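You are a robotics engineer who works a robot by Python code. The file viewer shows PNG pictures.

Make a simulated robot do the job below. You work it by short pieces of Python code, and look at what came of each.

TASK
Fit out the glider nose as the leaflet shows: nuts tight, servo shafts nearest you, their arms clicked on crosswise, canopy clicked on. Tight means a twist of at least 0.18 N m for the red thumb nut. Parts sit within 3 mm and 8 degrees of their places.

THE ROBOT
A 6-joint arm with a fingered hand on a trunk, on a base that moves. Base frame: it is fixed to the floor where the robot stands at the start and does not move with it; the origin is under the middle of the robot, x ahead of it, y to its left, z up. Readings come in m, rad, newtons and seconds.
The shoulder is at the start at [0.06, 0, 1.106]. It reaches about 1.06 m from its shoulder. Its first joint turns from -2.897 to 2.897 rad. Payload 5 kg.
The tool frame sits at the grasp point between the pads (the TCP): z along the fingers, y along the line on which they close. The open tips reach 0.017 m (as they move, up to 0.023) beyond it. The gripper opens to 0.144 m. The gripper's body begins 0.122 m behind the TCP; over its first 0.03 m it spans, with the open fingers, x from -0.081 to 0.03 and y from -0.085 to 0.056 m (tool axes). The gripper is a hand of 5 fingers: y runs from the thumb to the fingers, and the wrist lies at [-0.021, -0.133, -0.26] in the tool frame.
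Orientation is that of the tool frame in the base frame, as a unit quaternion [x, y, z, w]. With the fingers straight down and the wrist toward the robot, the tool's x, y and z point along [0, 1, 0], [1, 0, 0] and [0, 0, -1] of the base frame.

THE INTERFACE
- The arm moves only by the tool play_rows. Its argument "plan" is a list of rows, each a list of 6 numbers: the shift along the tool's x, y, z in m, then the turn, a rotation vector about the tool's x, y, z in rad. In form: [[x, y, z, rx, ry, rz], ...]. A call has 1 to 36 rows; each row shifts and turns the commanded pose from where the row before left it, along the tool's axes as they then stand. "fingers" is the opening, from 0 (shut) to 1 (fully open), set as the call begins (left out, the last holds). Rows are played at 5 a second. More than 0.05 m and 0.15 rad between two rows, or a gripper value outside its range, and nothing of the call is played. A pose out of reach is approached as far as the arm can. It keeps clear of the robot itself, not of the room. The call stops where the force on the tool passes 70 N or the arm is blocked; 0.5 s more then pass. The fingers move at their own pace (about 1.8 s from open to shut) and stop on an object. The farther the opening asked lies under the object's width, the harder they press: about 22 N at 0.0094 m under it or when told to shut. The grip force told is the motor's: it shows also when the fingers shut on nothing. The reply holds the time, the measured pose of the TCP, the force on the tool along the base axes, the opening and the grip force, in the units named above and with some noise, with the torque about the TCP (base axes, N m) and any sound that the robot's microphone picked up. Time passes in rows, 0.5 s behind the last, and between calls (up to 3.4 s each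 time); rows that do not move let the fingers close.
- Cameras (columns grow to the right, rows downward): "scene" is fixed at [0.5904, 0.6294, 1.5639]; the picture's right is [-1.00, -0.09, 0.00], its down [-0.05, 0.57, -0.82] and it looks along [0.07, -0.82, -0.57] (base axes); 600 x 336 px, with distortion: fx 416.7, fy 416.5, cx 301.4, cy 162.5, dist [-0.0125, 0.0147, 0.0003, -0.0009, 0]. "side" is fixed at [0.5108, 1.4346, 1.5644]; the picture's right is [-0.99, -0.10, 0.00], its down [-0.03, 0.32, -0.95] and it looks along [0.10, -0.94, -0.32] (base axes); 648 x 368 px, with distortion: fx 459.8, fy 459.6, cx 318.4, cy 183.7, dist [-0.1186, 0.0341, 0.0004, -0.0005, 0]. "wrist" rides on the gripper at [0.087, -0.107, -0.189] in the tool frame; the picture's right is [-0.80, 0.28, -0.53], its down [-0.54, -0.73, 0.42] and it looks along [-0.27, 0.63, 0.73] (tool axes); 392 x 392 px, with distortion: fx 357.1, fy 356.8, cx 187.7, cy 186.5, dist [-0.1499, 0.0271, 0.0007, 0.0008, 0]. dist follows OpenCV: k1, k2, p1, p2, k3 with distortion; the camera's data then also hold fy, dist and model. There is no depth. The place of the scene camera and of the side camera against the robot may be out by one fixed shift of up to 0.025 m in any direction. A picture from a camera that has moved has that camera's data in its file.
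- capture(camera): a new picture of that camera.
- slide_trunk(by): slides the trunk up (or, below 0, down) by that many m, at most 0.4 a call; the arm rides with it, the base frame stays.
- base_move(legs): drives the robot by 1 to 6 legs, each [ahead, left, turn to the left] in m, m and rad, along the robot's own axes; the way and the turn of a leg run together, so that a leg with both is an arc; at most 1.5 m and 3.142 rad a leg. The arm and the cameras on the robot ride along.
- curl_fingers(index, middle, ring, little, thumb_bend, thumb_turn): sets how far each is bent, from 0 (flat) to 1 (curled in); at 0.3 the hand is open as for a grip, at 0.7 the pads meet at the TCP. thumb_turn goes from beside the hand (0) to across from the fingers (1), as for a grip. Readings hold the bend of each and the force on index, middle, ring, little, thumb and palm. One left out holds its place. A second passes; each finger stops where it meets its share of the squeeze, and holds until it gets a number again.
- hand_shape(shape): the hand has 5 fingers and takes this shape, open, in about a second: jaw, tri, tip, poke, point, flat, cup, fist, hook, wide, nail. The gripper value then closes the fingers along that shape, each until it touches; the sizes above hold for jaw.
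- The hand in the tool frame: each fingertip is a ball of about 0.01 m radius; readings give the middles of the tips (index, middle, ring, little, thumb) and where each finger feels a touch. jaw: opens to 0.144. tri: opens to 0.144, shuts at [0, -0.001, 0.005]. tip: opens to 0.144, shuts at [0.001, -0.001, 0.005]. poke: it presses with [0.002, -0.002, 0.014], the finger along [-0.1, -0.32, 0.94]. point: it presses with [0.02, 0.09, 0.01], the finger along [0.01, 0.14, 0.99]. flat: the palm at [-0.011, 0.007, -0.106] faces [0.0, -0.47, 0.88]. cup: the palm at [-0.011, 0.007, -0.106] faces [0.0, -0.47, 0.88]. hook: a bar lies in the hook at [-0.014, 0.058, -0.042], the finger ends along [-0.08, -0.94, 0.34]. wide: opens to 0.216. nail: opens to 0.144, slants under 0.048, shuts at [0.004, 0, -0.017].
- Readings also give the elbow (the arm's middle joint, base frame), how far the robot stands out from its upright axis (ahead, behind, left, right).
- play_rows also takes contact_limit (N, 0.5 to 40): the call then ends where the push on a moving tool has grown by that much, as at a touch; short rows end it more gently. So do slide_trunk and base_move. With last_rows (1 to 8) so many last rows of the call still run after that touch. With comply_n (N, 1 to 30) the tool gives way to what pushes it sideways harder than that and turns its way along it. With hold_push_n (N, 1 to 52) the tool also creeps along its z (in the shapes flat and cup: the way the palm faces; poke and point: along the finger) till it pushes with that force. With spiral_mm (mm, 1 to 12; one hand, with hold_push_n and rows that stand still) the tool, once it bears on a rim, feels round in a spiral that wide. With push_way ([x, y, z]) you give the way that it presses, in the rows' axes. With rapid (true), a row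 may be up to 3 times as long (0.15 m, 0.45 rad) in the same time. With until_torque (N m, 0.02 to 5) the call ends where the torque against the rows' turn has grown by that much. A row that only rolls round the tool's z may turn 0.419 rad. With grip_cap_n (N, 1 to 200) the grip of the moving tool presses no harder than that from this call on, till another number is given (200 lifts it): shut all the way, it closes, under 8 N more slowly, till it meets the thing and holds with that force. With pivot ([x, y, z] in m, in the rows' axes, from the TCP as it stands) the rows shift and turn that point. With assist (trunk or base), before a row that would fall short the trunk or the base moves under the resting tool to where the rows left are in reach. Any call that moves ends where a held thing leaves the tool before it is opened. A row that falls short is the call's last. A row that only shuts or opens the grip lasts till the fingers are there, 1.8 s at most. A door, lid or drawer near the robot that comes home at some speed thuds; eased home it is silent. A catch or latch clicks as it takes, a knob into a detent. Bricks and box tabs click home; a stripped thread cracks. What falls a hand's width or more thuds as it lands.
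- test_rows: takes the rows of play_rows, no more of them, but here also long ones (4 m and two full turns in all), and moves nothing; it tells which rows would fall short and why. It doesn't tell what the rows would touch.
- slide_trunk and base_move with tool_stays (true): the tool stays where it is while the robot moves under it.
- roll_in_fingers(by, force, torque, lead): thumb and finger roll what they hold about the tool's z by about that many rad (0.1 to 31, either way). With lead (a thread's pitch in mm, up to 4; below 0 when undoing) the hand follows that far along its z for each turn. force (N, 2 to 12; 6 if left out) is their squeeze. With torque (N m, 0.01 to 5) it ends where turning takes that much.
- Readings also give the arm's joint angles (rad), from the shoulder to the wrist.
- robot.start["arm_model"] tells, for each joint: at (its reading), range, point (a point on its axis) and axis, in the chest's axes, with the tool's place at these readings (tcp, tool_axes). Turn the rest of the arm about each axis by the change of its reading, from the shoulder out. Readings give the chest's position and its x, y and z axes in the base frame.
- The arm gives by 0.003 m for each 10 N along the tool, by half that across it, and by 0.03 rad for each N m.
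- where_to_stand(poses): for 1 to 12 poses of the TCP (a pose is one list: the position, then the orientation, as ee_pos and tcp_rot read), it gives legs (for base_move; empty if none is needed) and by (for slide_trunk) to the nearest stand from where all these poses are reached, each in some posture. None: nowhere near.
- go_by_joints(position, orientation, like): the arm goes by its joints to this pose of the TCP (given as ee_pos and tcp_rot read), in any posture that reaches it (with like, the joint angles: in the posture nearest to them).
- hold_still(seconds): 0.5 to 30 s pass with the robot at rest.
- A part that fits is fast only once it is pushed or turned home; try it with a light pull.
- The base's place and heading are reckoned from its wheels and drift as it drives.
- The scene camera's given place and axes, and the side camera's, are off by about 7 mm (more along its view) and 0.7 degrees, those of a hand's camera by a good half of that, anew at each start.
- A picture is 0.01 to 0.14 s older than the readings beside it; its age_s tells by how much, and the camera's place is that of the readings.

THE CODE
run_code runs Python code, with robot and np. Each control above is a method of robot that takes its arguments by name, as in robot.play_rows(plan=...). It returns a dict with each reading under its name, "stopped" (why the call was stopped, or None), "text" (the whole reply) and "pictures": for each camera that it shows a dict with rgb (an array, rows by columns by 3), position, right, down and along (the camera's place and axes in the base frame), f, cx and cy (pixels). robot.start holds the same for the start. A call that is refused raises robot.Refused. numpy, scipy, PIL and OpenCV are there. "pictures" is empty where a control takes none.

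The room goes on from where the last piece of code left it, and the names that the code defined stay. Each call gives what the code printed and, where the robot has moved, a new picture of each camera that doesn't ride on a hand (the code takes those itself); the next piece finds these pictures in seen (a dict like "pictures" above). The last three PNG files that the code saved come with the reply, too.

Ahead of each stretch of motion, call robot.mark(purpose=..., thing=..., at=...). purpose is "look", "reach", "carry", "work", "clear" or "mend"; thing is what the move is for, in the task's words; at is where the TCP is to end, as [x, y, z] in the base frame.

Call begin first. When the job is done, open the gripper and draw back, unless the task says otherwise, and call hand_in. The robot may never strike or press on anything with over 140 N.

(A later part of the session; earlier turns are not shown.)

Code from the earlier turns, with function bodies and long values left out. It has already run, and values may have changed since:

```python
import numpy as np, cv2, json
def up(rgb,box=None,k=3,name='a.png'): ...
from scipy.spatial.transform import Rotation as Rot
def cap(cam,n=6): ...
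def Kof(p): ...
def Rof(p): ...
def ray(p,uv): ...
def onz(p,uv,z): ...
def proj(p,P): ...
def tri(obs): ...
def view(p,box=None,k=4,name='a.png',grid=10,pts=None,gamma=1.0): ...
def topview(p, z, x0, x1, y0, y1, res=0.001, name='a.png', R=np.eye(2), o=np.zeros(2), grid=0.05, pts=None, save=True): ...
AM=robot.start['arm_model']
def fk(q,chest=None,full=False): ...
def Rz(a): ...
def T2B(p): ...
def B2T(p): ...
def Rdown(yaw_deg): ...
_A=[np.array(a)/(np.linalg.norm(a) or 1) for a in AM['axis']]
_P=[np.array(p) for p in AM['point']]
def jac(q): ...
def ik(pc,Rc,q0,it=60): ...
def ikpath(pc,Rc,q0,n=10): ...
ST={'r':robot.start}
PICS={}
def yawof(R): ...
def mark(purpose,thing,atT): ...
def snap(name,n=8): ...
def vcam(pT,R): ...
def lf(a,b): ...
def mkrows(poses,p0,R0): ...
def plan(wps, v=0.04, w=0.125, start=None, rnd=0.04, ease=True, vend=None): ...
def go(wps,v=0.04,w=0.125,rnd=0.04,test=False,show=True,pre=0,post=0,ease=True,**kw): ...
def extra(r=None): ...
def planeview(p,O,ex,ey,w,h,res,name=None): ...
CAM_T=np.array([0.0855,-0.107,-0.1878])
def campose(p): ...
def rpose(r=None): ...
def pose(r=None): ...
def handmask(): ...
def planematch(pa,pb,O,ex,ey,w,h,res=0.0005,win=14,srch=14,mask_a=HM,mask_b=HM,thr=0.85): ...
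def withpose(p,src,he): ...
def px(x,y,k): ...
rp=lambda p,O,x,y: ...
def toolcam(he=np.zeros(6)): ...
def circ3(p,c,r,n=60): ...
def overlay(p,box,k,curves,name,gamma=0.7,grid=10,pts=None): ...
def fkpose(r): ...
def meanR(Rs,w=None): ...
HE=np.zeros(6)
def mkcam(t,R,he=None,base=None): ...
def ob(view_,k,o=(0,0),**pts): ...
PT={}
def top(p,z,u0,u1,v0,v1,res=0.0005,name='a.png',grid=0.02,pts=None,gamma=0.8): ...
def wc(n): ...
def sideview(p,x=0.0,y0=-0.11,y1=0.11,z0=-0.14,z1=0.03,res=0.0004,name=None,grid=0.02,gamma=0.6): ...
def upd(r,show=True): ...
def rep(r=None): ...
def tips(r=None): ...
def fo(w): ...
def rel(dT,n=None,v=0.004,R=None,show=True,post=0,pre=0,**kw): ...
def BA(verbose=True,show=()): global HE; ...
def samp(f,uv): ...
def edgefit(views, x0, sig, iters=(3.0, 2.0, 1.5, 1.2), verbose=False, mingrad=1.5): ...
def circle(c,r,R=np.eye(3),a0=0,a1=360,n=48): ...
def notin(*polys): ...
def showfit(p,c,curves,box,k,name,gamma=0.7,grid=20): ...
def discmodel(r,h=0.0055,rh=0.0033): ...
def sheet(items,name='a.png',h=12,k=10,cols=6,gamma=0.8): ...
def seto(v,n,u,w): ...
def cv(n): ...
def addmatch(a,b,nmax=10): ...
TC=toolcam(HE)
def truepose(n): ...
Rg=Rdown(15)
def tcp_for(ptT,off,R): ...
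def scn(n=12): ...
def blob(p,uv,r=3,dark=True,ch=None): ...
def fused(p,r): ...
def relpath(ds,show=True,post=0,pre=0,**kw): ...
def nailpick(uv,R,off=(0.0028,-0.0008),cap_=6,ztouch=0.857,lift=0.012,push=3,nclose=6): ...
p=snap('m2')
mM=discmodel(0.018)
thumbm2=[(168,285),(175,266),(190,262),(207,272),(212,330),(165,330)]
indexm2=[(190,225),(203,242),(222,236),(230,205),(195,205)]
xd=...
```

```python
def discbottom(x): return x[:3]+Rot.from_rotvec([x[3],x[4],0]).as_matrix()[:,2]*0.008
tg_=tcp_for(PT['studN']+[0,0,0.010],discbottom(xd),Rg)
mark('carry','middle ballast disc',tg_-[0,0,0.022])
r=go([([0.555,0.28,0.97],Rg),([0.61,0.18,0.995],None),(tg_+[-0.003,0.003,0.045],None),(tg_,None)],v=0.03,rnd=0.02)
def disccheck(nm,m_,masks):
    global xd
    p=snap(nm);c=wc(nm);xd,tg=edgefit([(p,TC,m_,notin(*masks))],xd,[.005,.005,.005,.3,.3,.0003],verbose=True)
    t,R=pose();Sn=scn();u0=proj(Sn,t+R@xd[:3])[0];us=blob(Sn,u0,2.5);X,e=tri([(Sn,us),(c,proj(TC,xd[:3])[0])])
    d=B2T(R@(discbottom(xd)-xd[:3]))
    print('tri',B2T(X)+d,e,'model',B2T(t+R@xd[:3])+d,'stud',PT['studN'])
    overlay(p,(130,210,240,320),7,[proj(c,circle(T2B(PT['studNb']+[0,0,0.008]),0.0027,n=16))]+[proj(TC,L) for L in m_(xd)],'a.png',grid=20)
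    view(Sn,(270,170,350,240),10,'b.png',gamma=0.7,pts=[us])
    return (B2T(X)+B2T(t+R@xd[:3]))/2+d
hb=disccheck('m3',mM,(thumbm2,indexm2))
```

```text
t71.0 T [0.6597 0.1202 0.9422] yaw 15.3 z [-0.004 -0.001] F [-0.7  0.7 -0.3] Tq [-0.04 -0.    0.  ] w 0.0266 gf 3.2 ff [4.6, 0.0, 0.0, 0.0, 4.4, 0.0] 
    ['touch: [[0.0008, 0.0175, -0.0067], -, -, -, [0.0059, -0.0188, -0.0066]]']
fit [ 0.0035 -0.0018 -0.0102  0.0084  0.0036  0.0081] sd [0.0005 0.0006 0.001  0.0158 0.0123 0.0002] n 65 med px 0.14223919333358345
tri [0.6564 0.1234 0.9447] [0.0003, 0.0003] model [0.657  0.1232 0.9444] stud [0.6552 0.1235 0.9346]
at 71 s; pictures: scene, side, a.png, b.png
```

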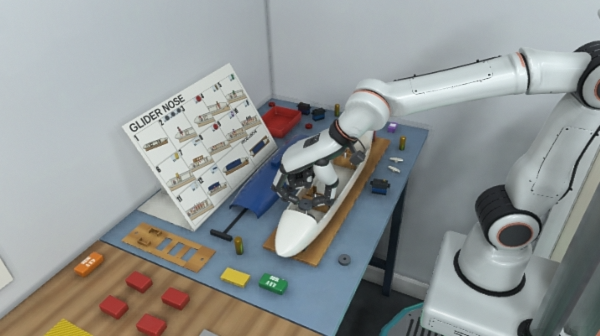

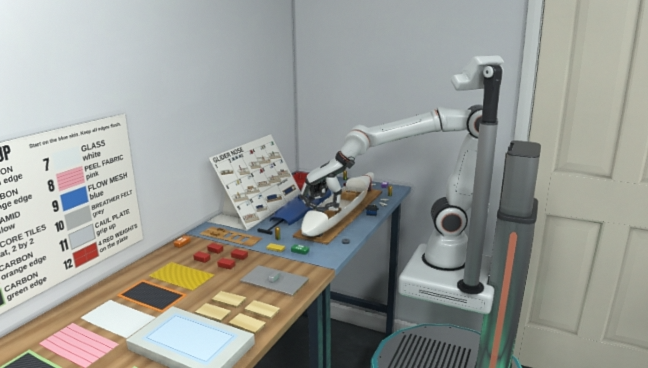

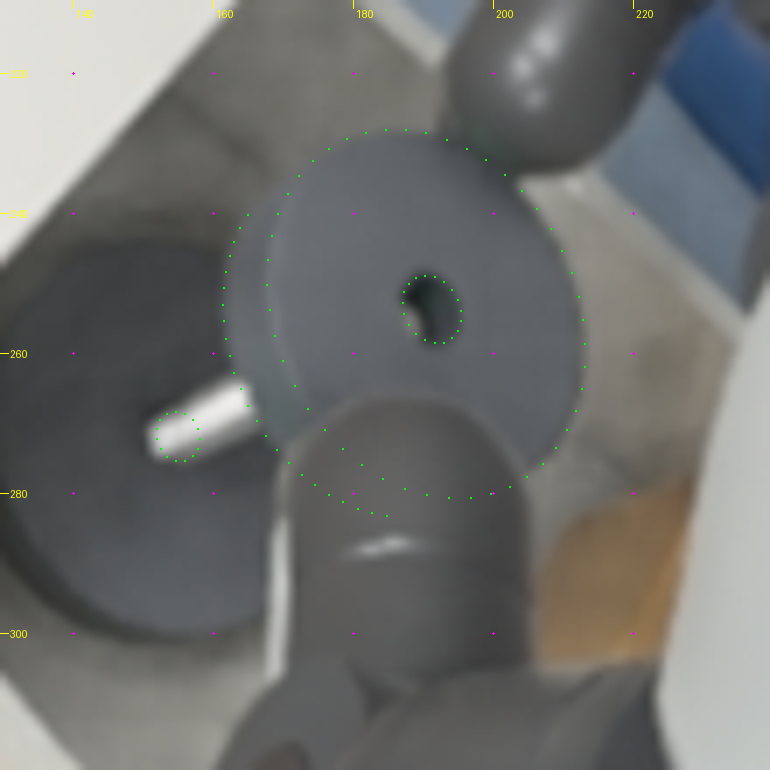

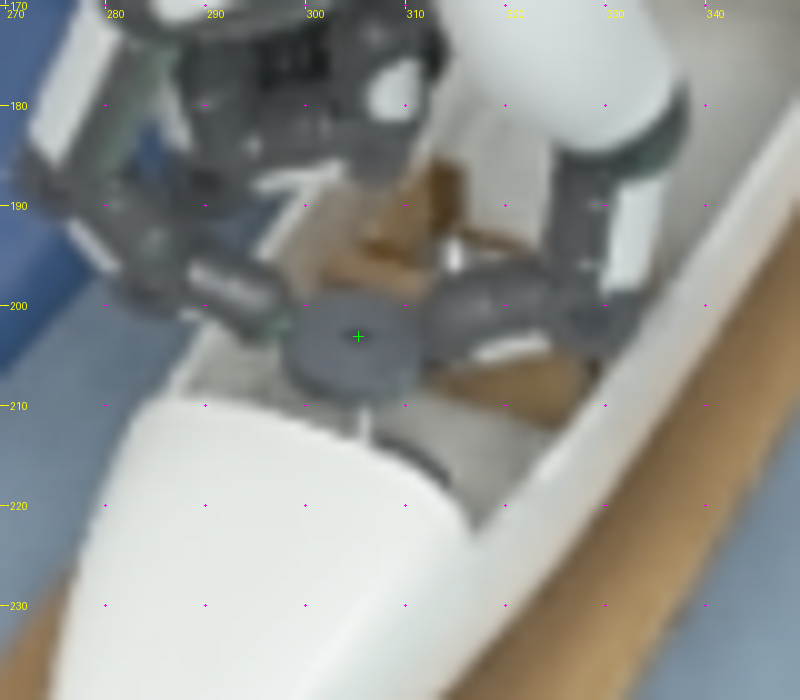

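```python
r=relpath([[-0.0014,0.0003,-0.003]]+[[0,0,-0.002]]*9,contact_limit=2.5)
p=snap('m4');view(p,(130,210,240,320),7,'a.png',20,gamma=0.7)
```

```text
t73.5 T [0.6581 0.1198 0.9195] yaw 15.2 z [-0.003 -0.003] F [0.2 0.5 0.3] Tq [ 0.02 -0.02 -0.02] w 0.0261 gf 5.2 ff [5.3, 0.0, 0.1, 0.0, 5.0, 0.0] 
    ['touch: [[0.0013, 0.0172, -0.0061], -, -, -, [0.0057, -0.0188, -0.0072]]']
at 74 s; pictures: scene, side, a.png
```

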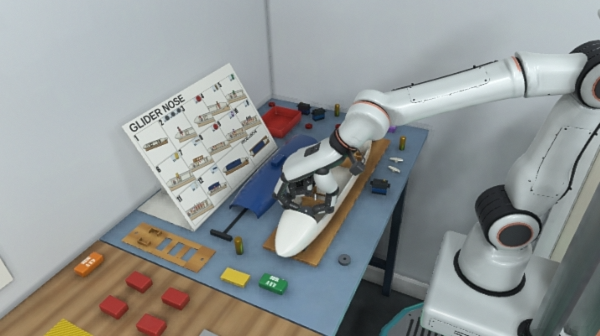

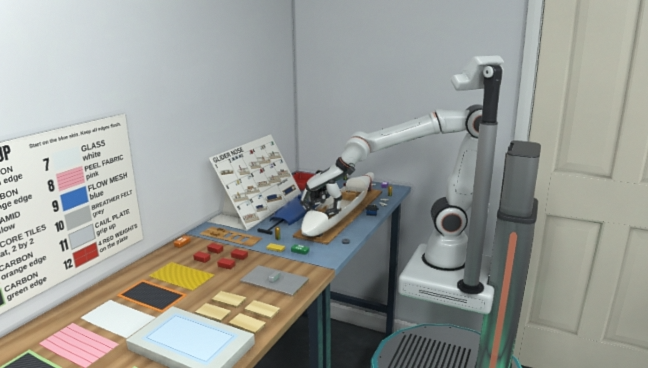

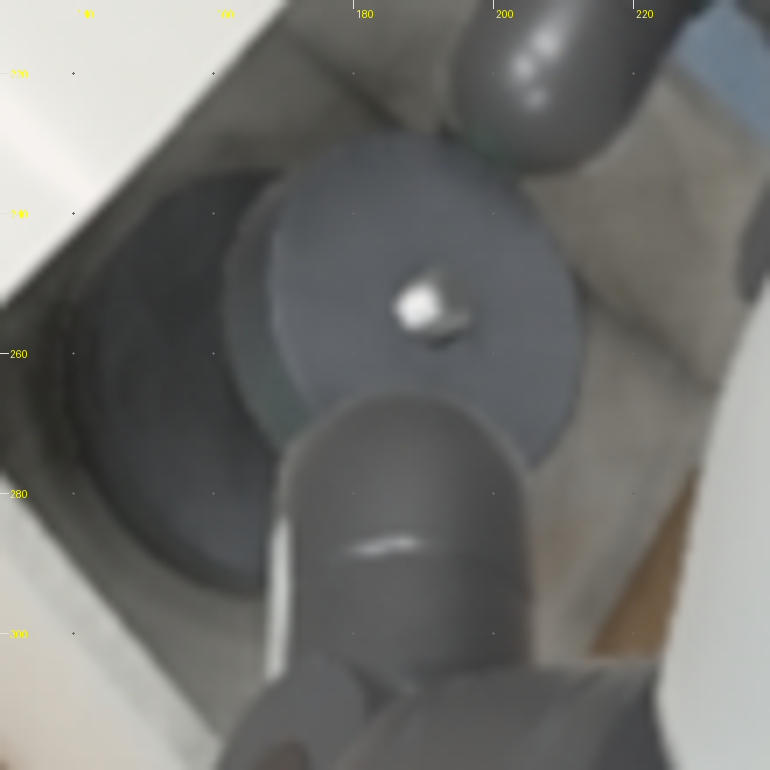

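```python
mark('clear','middle ballast disc',[0.655,0.122,0.985])
r=relpath([[0,0,0.0005],[0,0,0.0005],[0,0,0.002],[0,0,0.006],[0,0,0.015],[0,0,0.02],[0,0,0.018],[0,0,0.006]],pre=2,fingers=fo(0.040))
p=snap('m5');view(p,(90,200,240,350),5,'a.png',20,gamma=0.7)
mark('reach','small ballast disc',[0.5367,0.1728,0.856])
r=go([([0.58,0.15,0.995],Rdown(-15)),([0.535,0.172,0.965],Rdown(-50)),([0.535,0.171,0.895],None)],v=0.03);tips()
p=snap('s1');top('s1',0.871,0.48,0.62,0.10,0.24,0.0002,'b.png',grid=0.01);view(p,None,2.5,'c.png',20)
```

```text
t76.8 T [0.6576 0.1206 0.9887] yaw 15.3 z [-0.001 -0.003] F [-0.5  0.4 -0.3] Tq [ 0.02 -0.02 -0.01] w 0.0408 gf 0.2 ff [0.0, 0.0, 0.1, 0.0, 0.1, 0.0] 
t79.9 T [0.5344 0.1724 0.8939] yaw -50.2 z [ 0.002 -0.   ] F [ 0.1 -0.5 -0.3] Tq [ 0.   -0.01 -0.04] w 0.0408 gf 0.1 ff [0.1, 0.0, 0.0, 0.0, 0.0, 0.0] 
tips [0.0017, 0.0316, -0.0162] [0.0036, -0.032, -0.0177] mid [-0.0121, -0.0056, -0.0674]
at 80 s; pictures: scene, side, a.png, b.png, c.png
```

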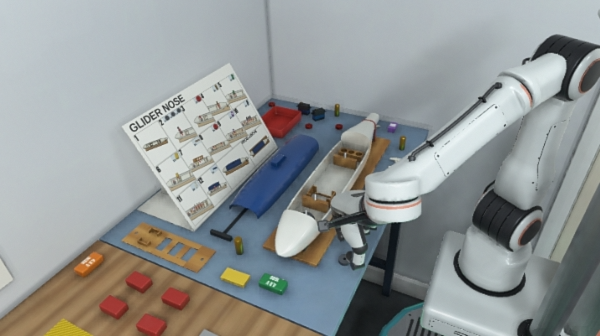

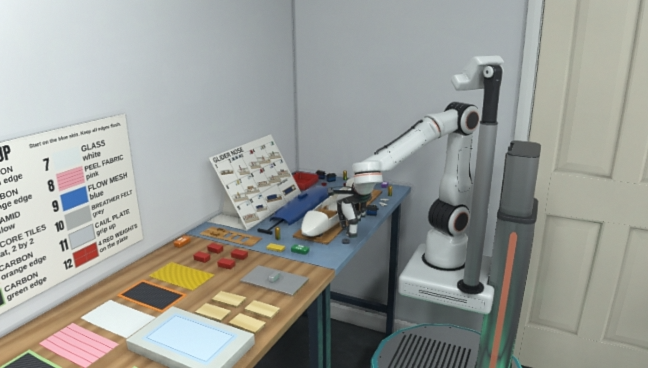

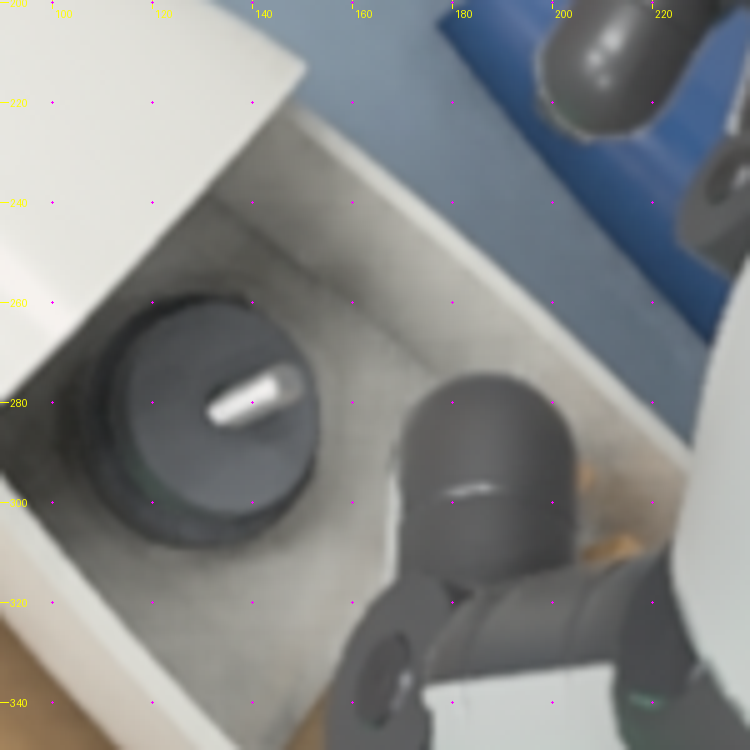

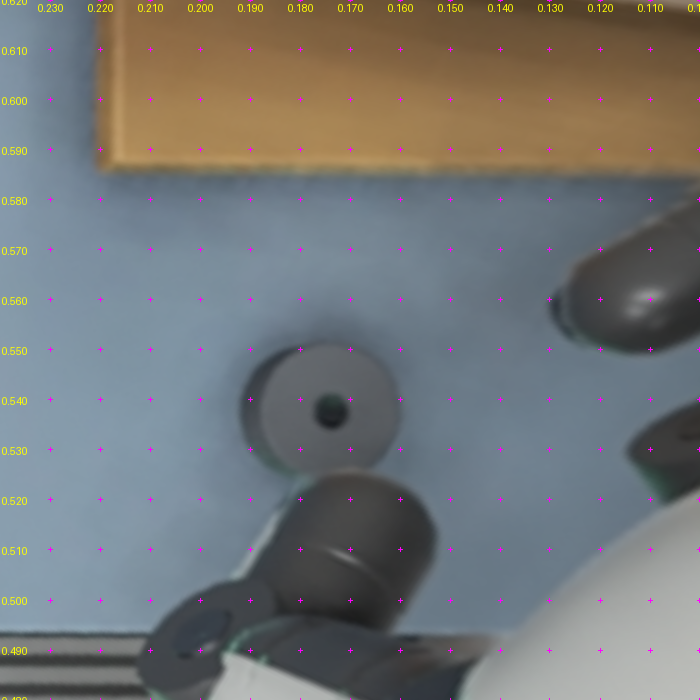

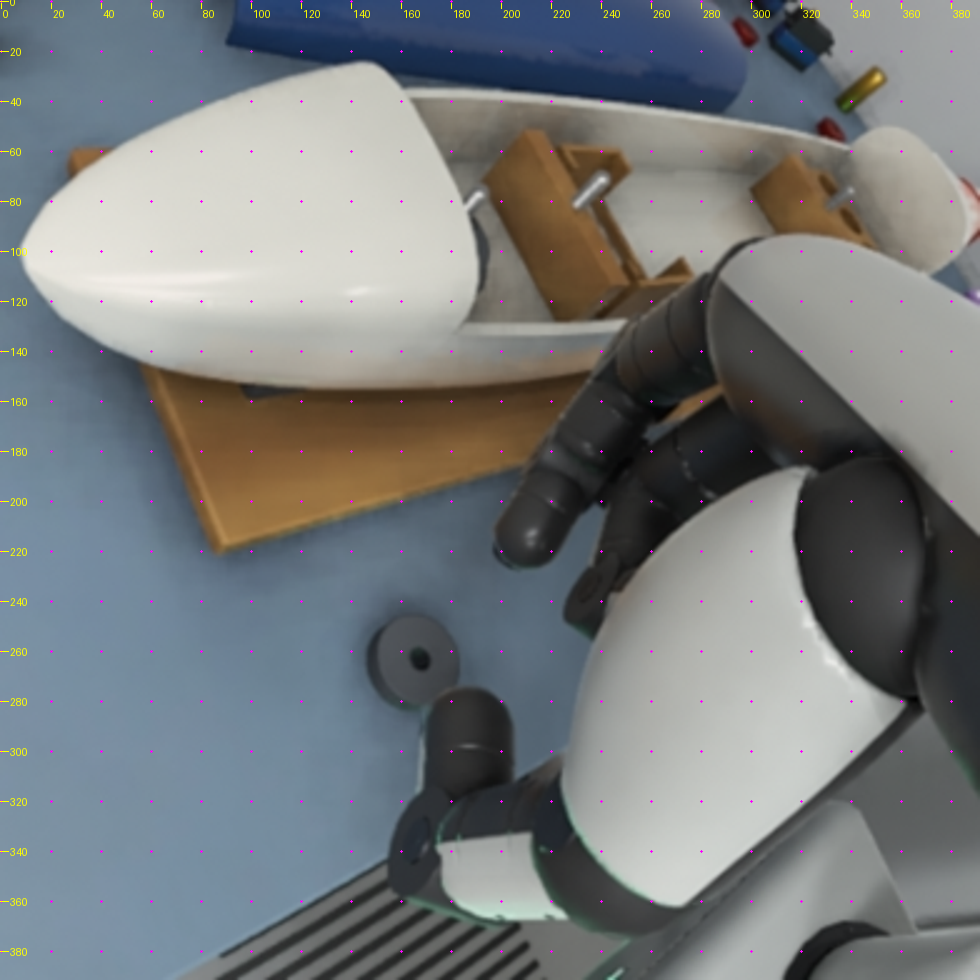

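```python
r=nailpick((0.5375,0.1735),Rdown(-50),off=(0.0035,-0.001),ztouch=0.8555)
p=snap('s2');mS=discmodel(0.014);thumbm3=[(168,280),(175,260),(190,256),(209,266),(214,330),(165,330)];indexm3=[(188,228),(200,246),(222,240),(230,205),(193,205)]
xd,tg=edgefit([(p,TC,mS,notin(thumbm3,indexm3))],[0.0035,-0.0015,-0.0115,0.0,0,0.008],[.005,.005,.005,.3,.3,.0003],verbose=True)
showfit(p,TC,mS(xd),(150,210,240,300),8,'c.png')
if r['gripper_force']>1.5 and not r['stopped']:
    tg_=tcp_for(PT['studN']+[0,0,0.010],discbottom(xd),Rg)
    mark('carry','small ballast disc',tg_-[0,0,0.022])
    r=go([([0.54,0.168,0.975],Rdown(-45)),([0.60,0.14,0.995],Rdown(-15)),(tg_+[-0.003,0.0,0.045],Rg),(tg_,None)],v=0.03,rnd=0.02)
    hb=disccheck('s3',mS,(thumbm3,indexm3))
```

```text
t82.6 T [0.5363 0.1696 0.8552] yaw -50.1 z [ 0.003 -0.002] F [0.2 0.3 1.6] Tq [-0.03 -0.02 -0.03] w 0.0399 gf 0.1 ff [1.3, 0.0, 0.1, 0.0, 0.1, 0.1] STOP:stopped in row 6: the force on the tool changed by as much as was asked; the commanded pose now lies on the row's line, as far along as the tool got
    ['touch: [[0.0081, 0.0252, -0.0049], -, -, -, -]', "stopped in row 6: the force on the tool changed by as much as was asked; the commanded pose now lies on the row's line, as far along as the tool got"]
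tips [0.0025, 0.0295, -0.017] [0.0036, -0.032, -0.0177] mid [-0.0121, -0.0056, -0.0674]
t83.5 T [0.536  0.1697 0.8547] yaw -50.1 z [ 0.004 -0.001] F [-1.2 -1.5  4.6] Tq [-0.02 -0.1  -0.05] w 0.0399 gf 0.1 ff [3.6, 0.0, 0.0, 0.0, 0.0, 0.0] 
    ['mean force: [-0.32, -0.55, 2.69]', 'touch: [[0.0075, 0.0248, -0.0058], -, -, -, -]']
t86.3 T [0.5361 0.17   0.8546] yaw -50.1 z [0.003 0.001] F [0.4 0.8 2.6] Tq [0.02 0.02 0.  ] w 0.0199 gf 6.1 ff [6.1, 0.0, 0.0, 0.0, 5.8, 0.1] 
    ['mean force: [0.25, 0.42, 3.34]', 'touch: [[0.0049, 0.011, -0.0114], -, -, -, [0.0018, -0.0151, -0.0129]]']
tips [0.0039, 0.0182, -0.0158] [0.0033, -0.0237, -0.0186] mid [-0.0113, -0.0036, -0.0827]
t87.8 T [0.5359 0.1696 0.8838] yaw -50.1 z [0.002 0.   ] F [-0.6 -0.3 -0.5] Tq [ 0.04 -0.04  0.  ] w 0.0187 gf 5.7 ff [4.9, 0.0, 0.0, 0.1, 5.2, 0.0] 
    ['touch: [[0.0029, 0.0097, -0.0121], -, -, -, [0.0005, -0.0163, -0.0081]]']
tips [0.0039, 0.0182, -0.0158] [0.0033, -0.0237, -0.0186] mid [-0.012, -0.0028, -0.0847]
fit [ 0.0029 -0.003  -0.0128 -0.0967  0.001   0.008 ] sd [0.0007 0.001  0.0015 0.0305 0.0217 0.0003] n 49 med px 0.1363558681311219
t91.0 T [0.6593 0.1201 0.9402] yaw 15.1 z [-0.006  0.003] F [0.3 0.3 0.4] Tq [0.02 0.04 0.02] w 0.018 gf 6.3 ff [5.0, 0.0, 0.0, 0.0, 5.2, 0.1] 
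    ['touch: [[0.0027, 0.01, -0.0118], -, -, -, [0.0005, -0.0152, -0.0074]]']
fit [ 0.0035 -0.003  -0.0126 -0.0952 -0.0698  0.008 ] sd [0.0006 0.0008 0.0012 0.0341 0.0201 0.0003] n 50 med px 0.10972744450391128
tri [0.6561 0.1225 0.9447] [0.0004, 0.0004] model [0.6565 0.1224 0.9449] stud [0.6552 0.1235 0.9346]
at 91 s; pictures: scene, side, c.png, a.png, b.png
```

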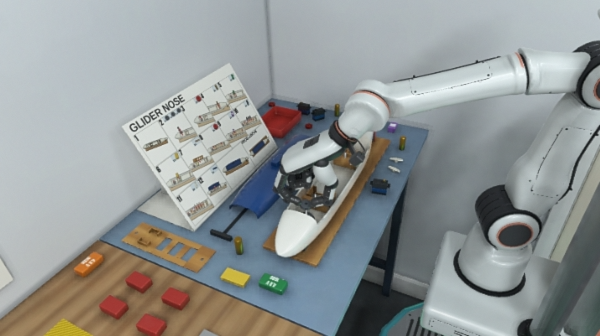

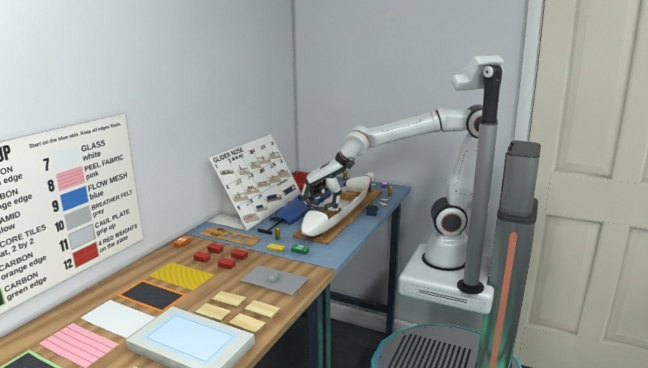

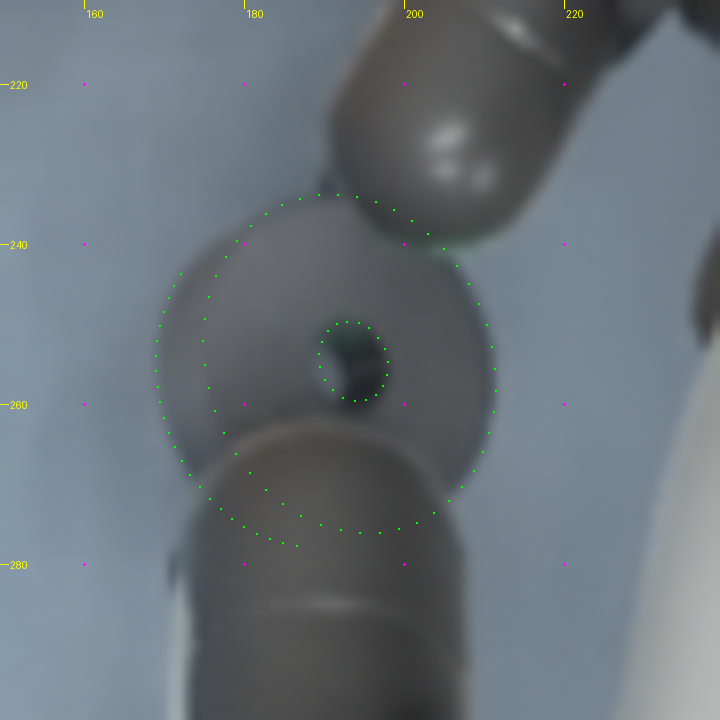

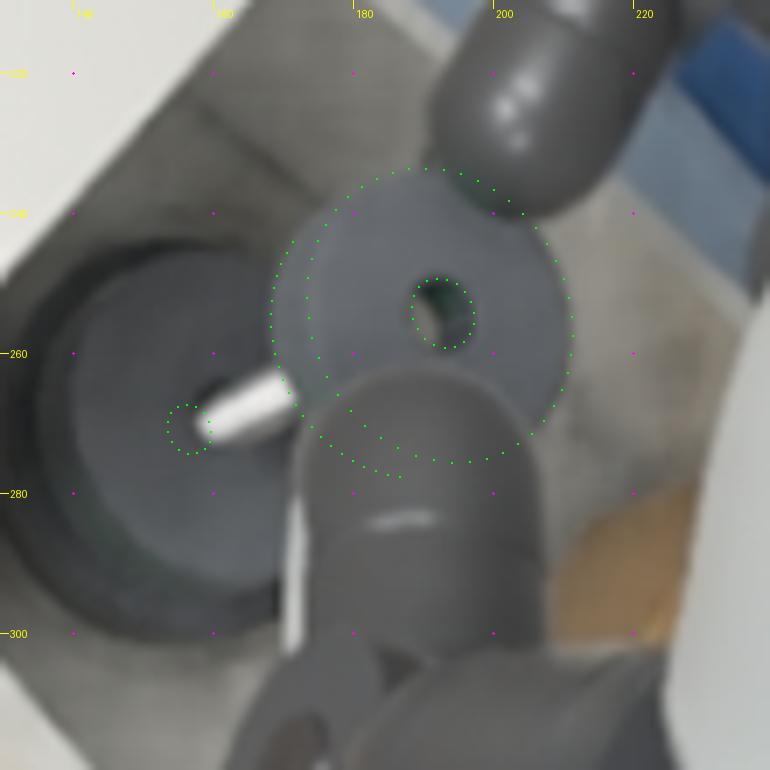

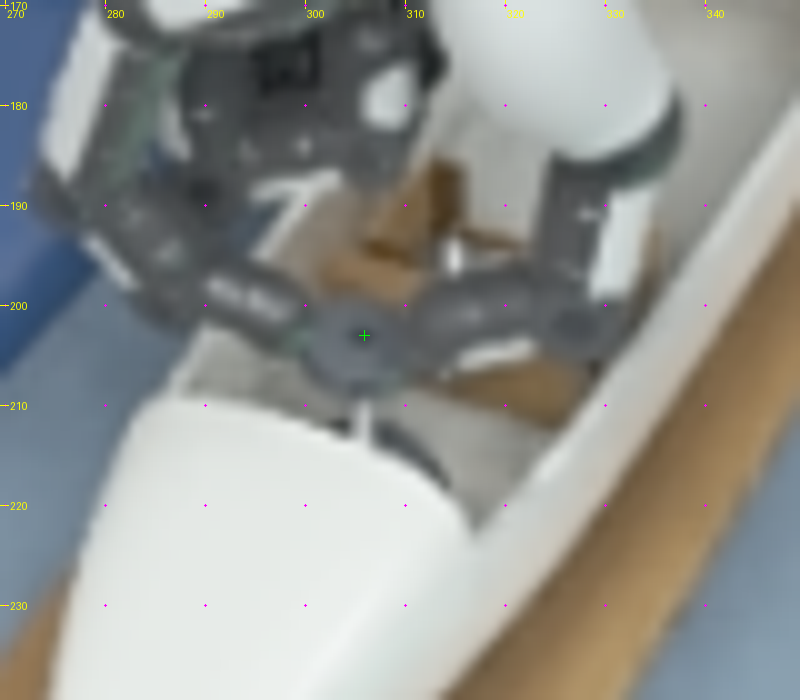

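```python
r=relpath([[-0.0010,0.0010,-0.003]]+[[0,0,-0.002]]*9,contact_limit=2.5)
p=snap('s4');view(p,(130,210,240,320),7,'a.png',20,gamma=0.7)
```

```text
t92.8 T [0.658  0.1223 0.9279] yaw 15.2 z [-0.005  0.003] F [ 0.  -0.6 -0.9] Tq [ 0.05 -0.02  0.  ] w 0.018 gf 6.3 ff [5.0, 0.1, 0.0, 0.0, 5.7, 0.1] STOP:stopped in row 6: the force on the tool changed by as much as was asked; the commanded pose now lies on the row's line, as far along as the tool got
    ['touch: [[0.0023, 0.0099, -0.0116], -, -, -, [0.0, -0.015, -0.007]]', "stopped in row 6: the force on the tool changed by as much as was asked; the commanded pose now lies on the row's line, as far along as the tool got"]
at 93 s; pictures: scene, side, a.png
```

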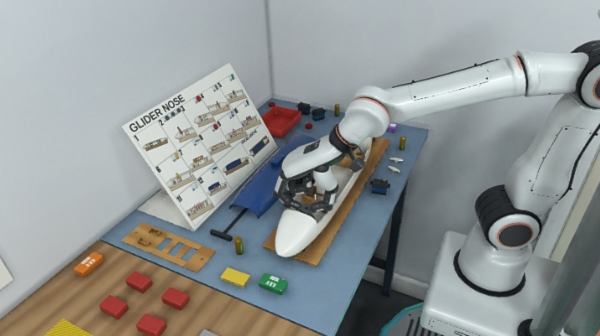

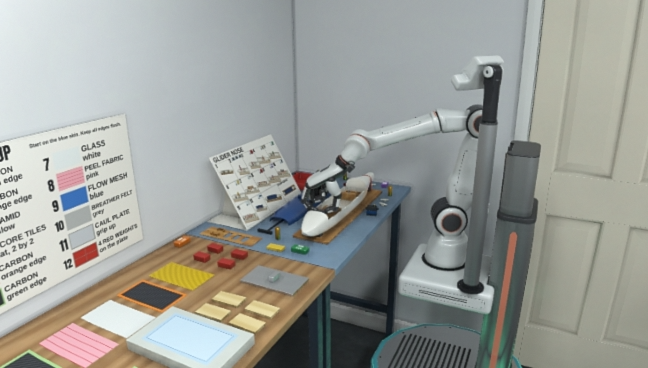

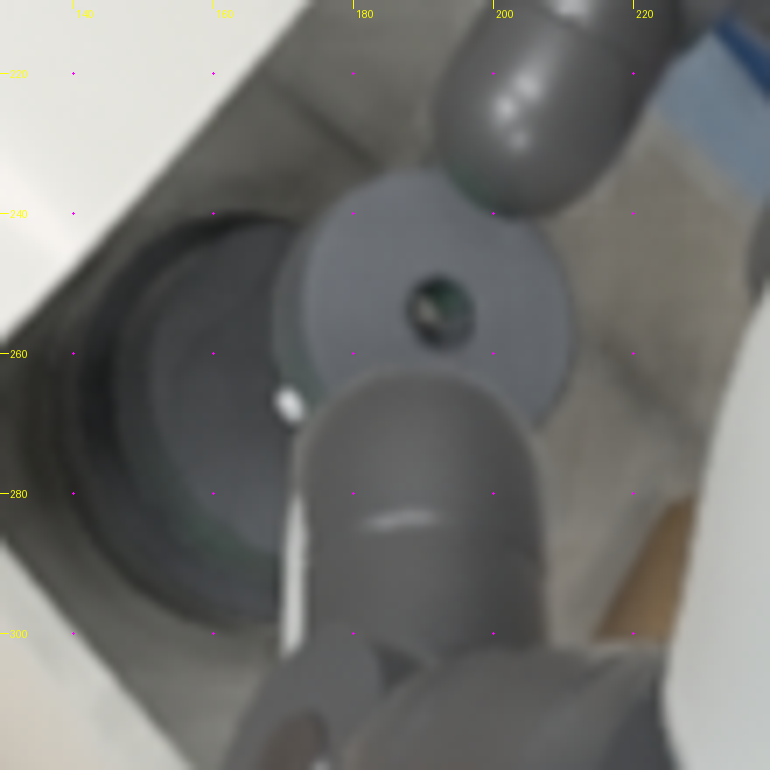

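```python
hb=disccheck('s4',mS,(thumbm3,indexm3))
c=wc('s4');overlay(PICS['s4'],(170,235,215,275),16,[proj(c,circle(T2B(PT['studN']),0.0025,n=24))],'c.png',grid=20,gamma=0.5)
```

```text
fit [ 0.0042 -0.004  -0.0143 -0.1286 -0.1317  0.0081] sd [0.0005 0.0006 0.001  0.0314 0.02   0.0003] n 52 med px 0.1715490840182976
tri [0.6556 0.124  0.9323] [0.0002, 0.0002] model [0.6543 0.1246 0.9343] stud [0.6552 0.1235 0.9346]
at 93 s; pictures: a.png, b.png, c.png
```

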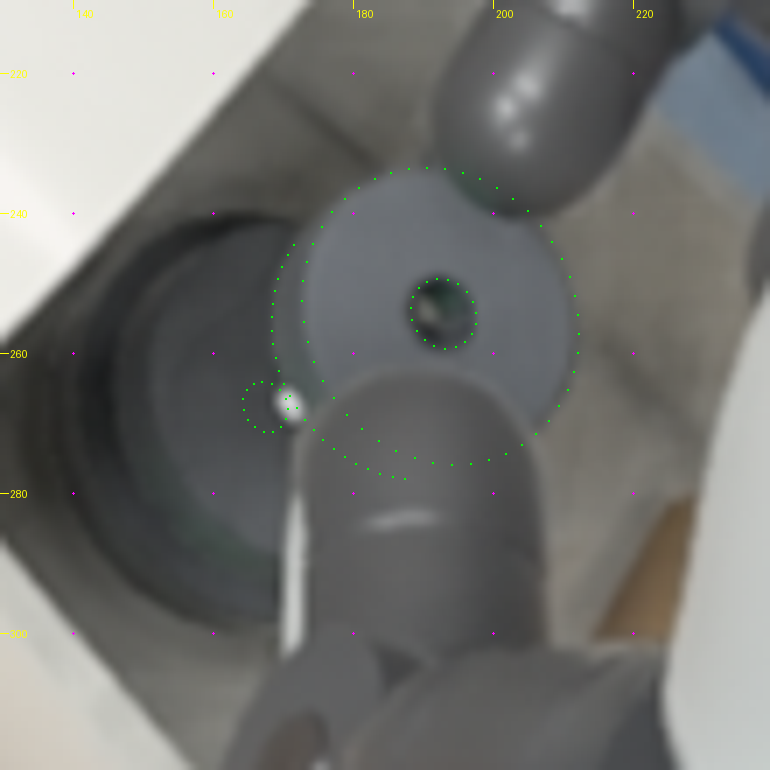

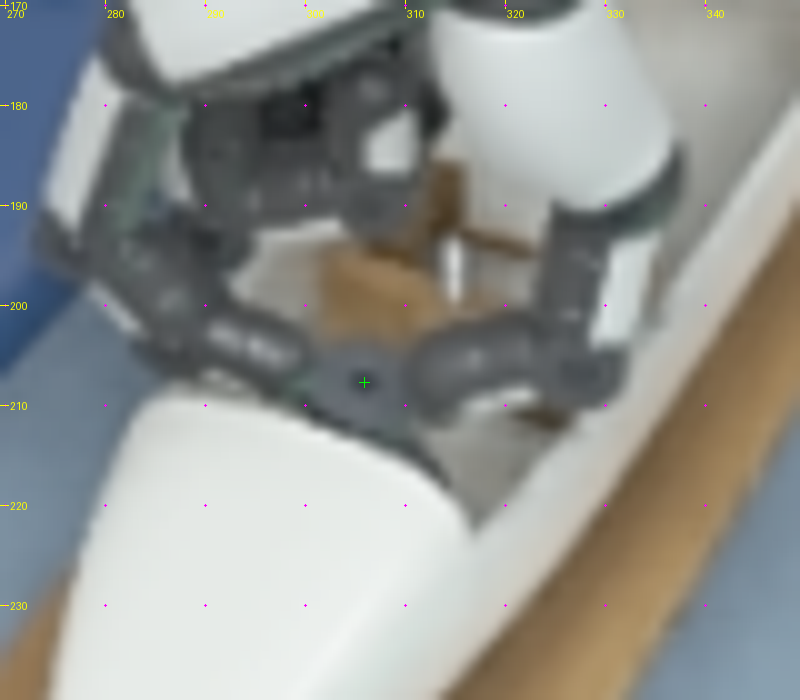

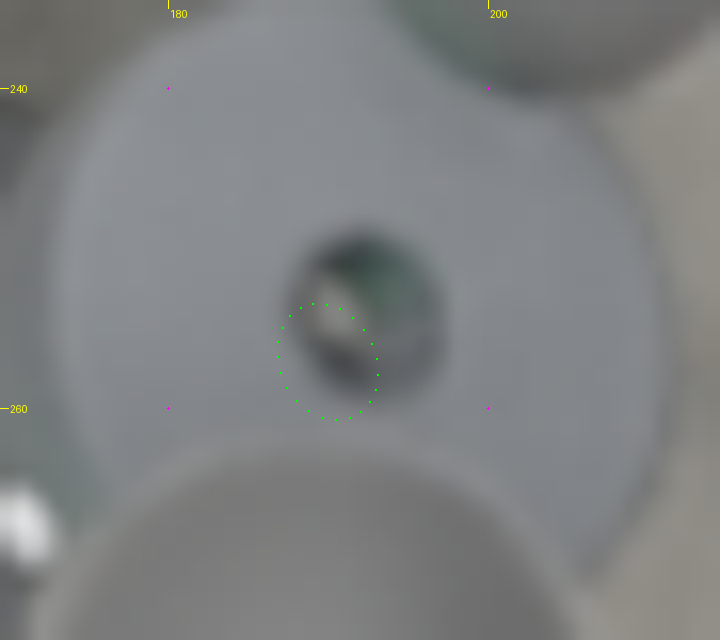

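```python
r=relpath([[0,-0.0008,-0.0005]]+[[0,0,-0.0015]]*7,contact_limit=3)
p=snap('s5');view(p,(130,210,240,320),7,'a.png',20,gamma=0.7)
```

```text
t94.8 T [0.6577 0.1211 0.9213] yaw 15.2 z [-0.006  0.004] F [ 2.4 -2.  -1.2] Tq [0.02 0.04 0.  ] w 0.018 gf 6.2 ff [5.6, 0.1, 0.0, 0.1, 4.6, 0.0] STOP:stopped in row 8: the force on the tool changed by as much as was asked; the commanded pose now lies on the row's line, as far along as the tool got
    ['touch: [[0.0033, 0.0116, -0.0123], -, -, -, [-0.0014, -0.014, -0.0077]]', "stopped in row 8: the force on the tool changed by as much as was asked; the commanded pose now lies on the row's line, as far along as the tool got"]
at 95 s; pictures: scene, side, a.png
```

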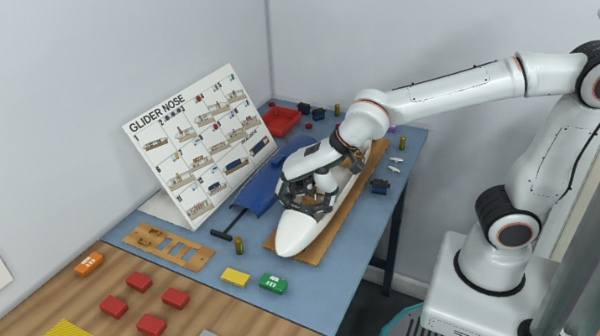

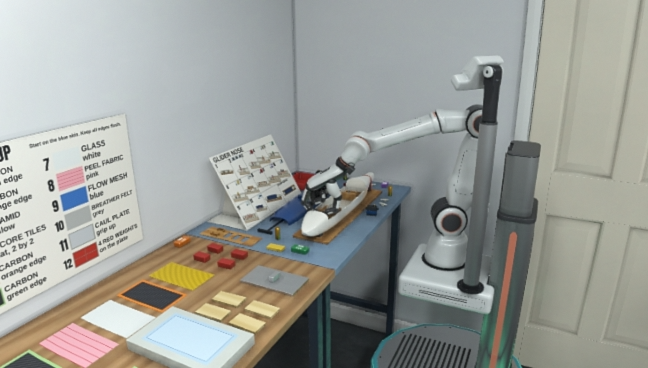

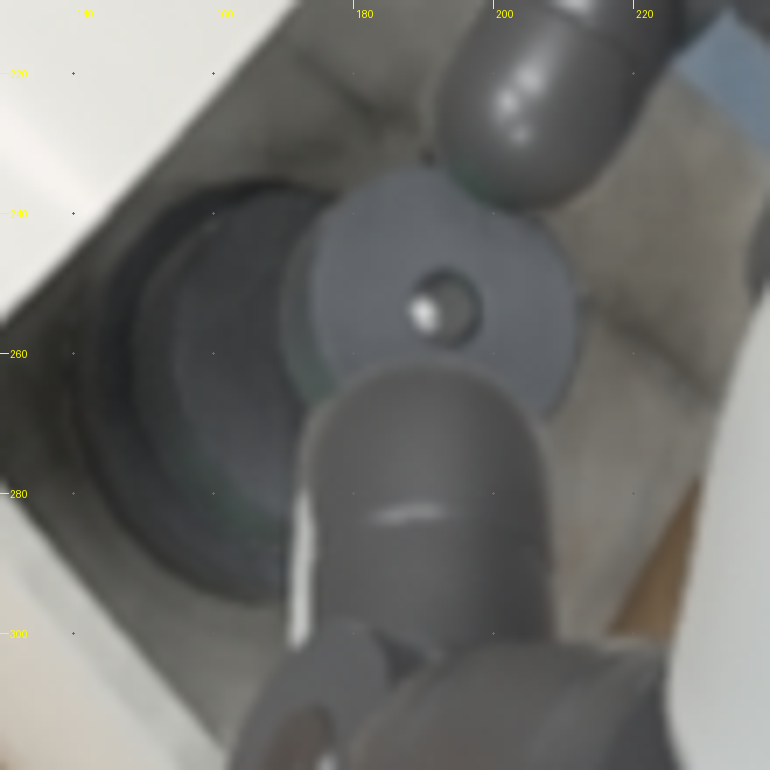

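```python
mark('clear','small ballast disc',[0.657,0.121,0.99])
r=relpath([[0,0,0.0005],[0,0,0.0005],[0,0,0.002],[0,0,0.006],[0,0,0.015],[0,0,0.02],[0,0,0.02],[0,0,0.006]],pre=2,fingers=fo(0.034))
p=snap('s6');view(p,(90,200,240,350),5,'a.png',20,gamma=0.7)
# arm-link model for wall clearance
def isect(p1,a1,p2,a2):
    t=np.linalg.lstsq(np.c_[a1,-a2],p2-p1,rcond=None)[0];return (p1+t[0]*a1+p2+t[1]*a2)/2
W1=isect(_P[4],_A[4],_P[5],_A[5]);W2=isect(_P[5],_A[5],_P[6],_A[6]);print(W1,W2,np.linalg.norm(W1-W2),(W2-AM['tcp'])@np.array(AM['tool_axes']).T)
def chest():
    r=ST['r'];C=np.array(r['chest axes']).T;U,_,Vt=np.linalg.svd(C);return np.array(r['chest position']),U@Vt
def links(q,ch=None):
    c,C=ch or chest();T,Ts=fk(q,full=True);f=lambda M,p:B2T(c+C@(M[:3,:3]@p+M[:3,3]))
    return dict(elbow=f(Ts[1],_P[3]),w1=f(Ts[4],W1),w2=f(Ts[5],W2),tcp=f(T,np.zeros(3)),cam=f(T,CAM_T+HE[:3]))
def ikT(pT,R,q0=None,ch=None,n=8):
    c,C=ch or chest();q0=np.array(ST['r']['joint angles']) if q0 is None else q0
    return ikpath(C.T@(T2B(pT)-c),C.T@R,q0,n)
for yaw in(-45,-20,0):
    q,ok,sv=ikT([0.7712,-0.378,0.878],Rdown(yaw));print(yaw,ok,round(sv,3),q,links(q))
```

```text
t98.1 T [0.6554 0.1208 0.991 ] yaw 15.1 z [-0.004  0.004] F [-0.9  0.7  0.4] Tq [ 0.04 -0.04  0.  ] w 0.0334 gf 0.0 ff [0.1, 0.0, 0.0, 0.1, 0.0, 0.0] 
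[0.2839 0.2756 0.2718] [0.2839 0.2756 0.2718] 1.375935046349752e-05 [-0.0213 -0.1333 -0.2602]
-45 True 0.074 [ 0.5164  0.192   0.      1.7905 -0.4726  0.6398  0.3161] {'elbow': array([ 0.3217, -0.1048,  1.2667]), 'w1': array([ 0.6619, -0.2988,  1.1382]), 'w2': array([ 0.6619, -0.2988,  1.1382]), 'tcp': array([ 0.7712, -0.378 ,  0.878 ]), 'cam': array([ 0.7544, -0.2286,  1.0764])}
-20 True 0.076 [ 0.6311  0.2179  0.      1.7572  0.153   0.6534 -0.6707] {'elbow': array([ 0.3222, -0.1202,  1.2638]), 'w1': array([ 0.6387, -0.3524,  1.1382]), 'w2': array([ 0.6387, -0.3524,  1.1382]), 'tcp': array([ 0.7712, -0.378 ,  0.878 ]), 'cam': array([ 0.6929, -0.2497,  1.0764])}
0 True 0.097 [ 0.7025  0.2946  0.      1.6556  0.364   0.89   -1.2876] {'elbow': array([ 0.3365, -0.1431,  1.254 ]), 'w1': array([ 0.6379, -0.3992,  1.1382]), 'w2': array([ 0.6379, -0.3993,  1.1382]), 'tcp': array([ 0.7712, -0.378 ,  0.878 ]), 'cam': array([ 0.6537, -0.2842,  1.0764])}
at 98 s; pictures: scene, side, a.png
```

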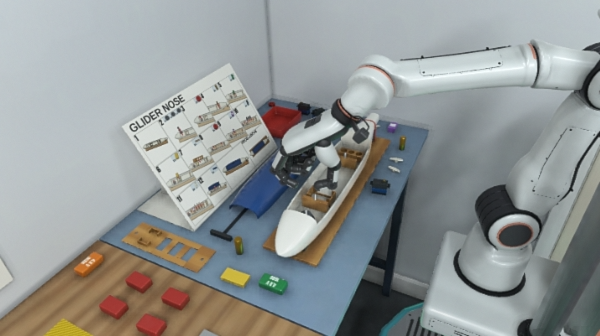

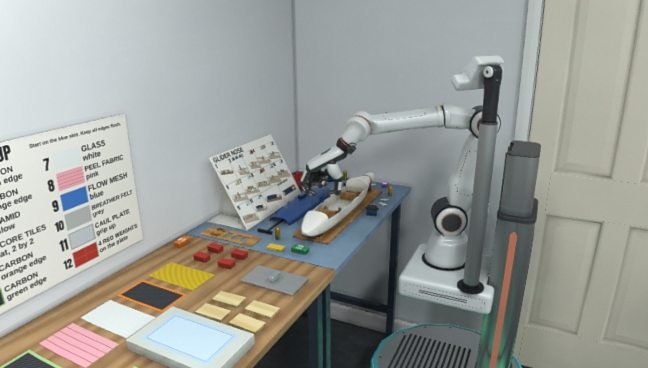

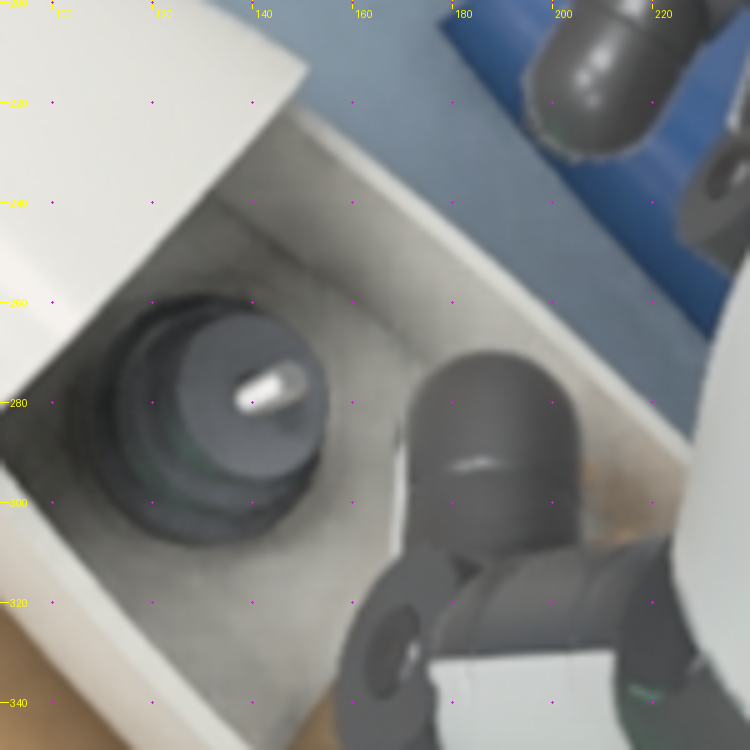

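```python
mark('reach','red thumb nut',[0.7712,-0.378,0.877])
upd(robot.hand_shape(shape='tip'),False)
r=go([([0.68,-0.02,1.015],Rdown(5)),([0.765,-0.33,1.0],Rdown(-20))],fingers=fo(0.038),grip_cap_n=10)
p=snap('n0');view(p,None,2.5,'a.png',20)
r=go([([0.772,-0.378,0.95],None),([0.772,-0.378,0.90],None)],v=0.025,rnd=0.02);tips()
p=snap('n1');top('n1',0.874,0.71,0.85,-0.45,-0.31,0.0002,'b.png',grid=0.01);view(p,None,2.5,'c.png',20)
```

```text
t102.8 T [ 0.7686 -0.3288  1.0048] yaw -19.8 z [-0.002 -0.001] F [ 0.6  0.  -0.3] Tq [-0.02  0.    0.  ] w 0.0368 gf 0.0 ff [0.1, 0.0, 0.0, 0.0, 0.0, 0.0] 
t104.4 T [ 0.7694 -0.379   0.8967] yaw -19.8 z [-0.003 -0.001] F [0.1 0.9 0.3] Tq [-0.04  0.02 -0.01] w 0.0369 gf 0.1 ff [0.1, 0.0, 0.0, 0.0, 0.0, 0.1] 
tips [-0.0004, 0.0287, 0.0057] [-0.0004, -0.0299, 0.0039] mid [-0.0122, -0.0045, -0.0671]
at 104 s; pictures: scene, side, a.png, b.png, c.png
```

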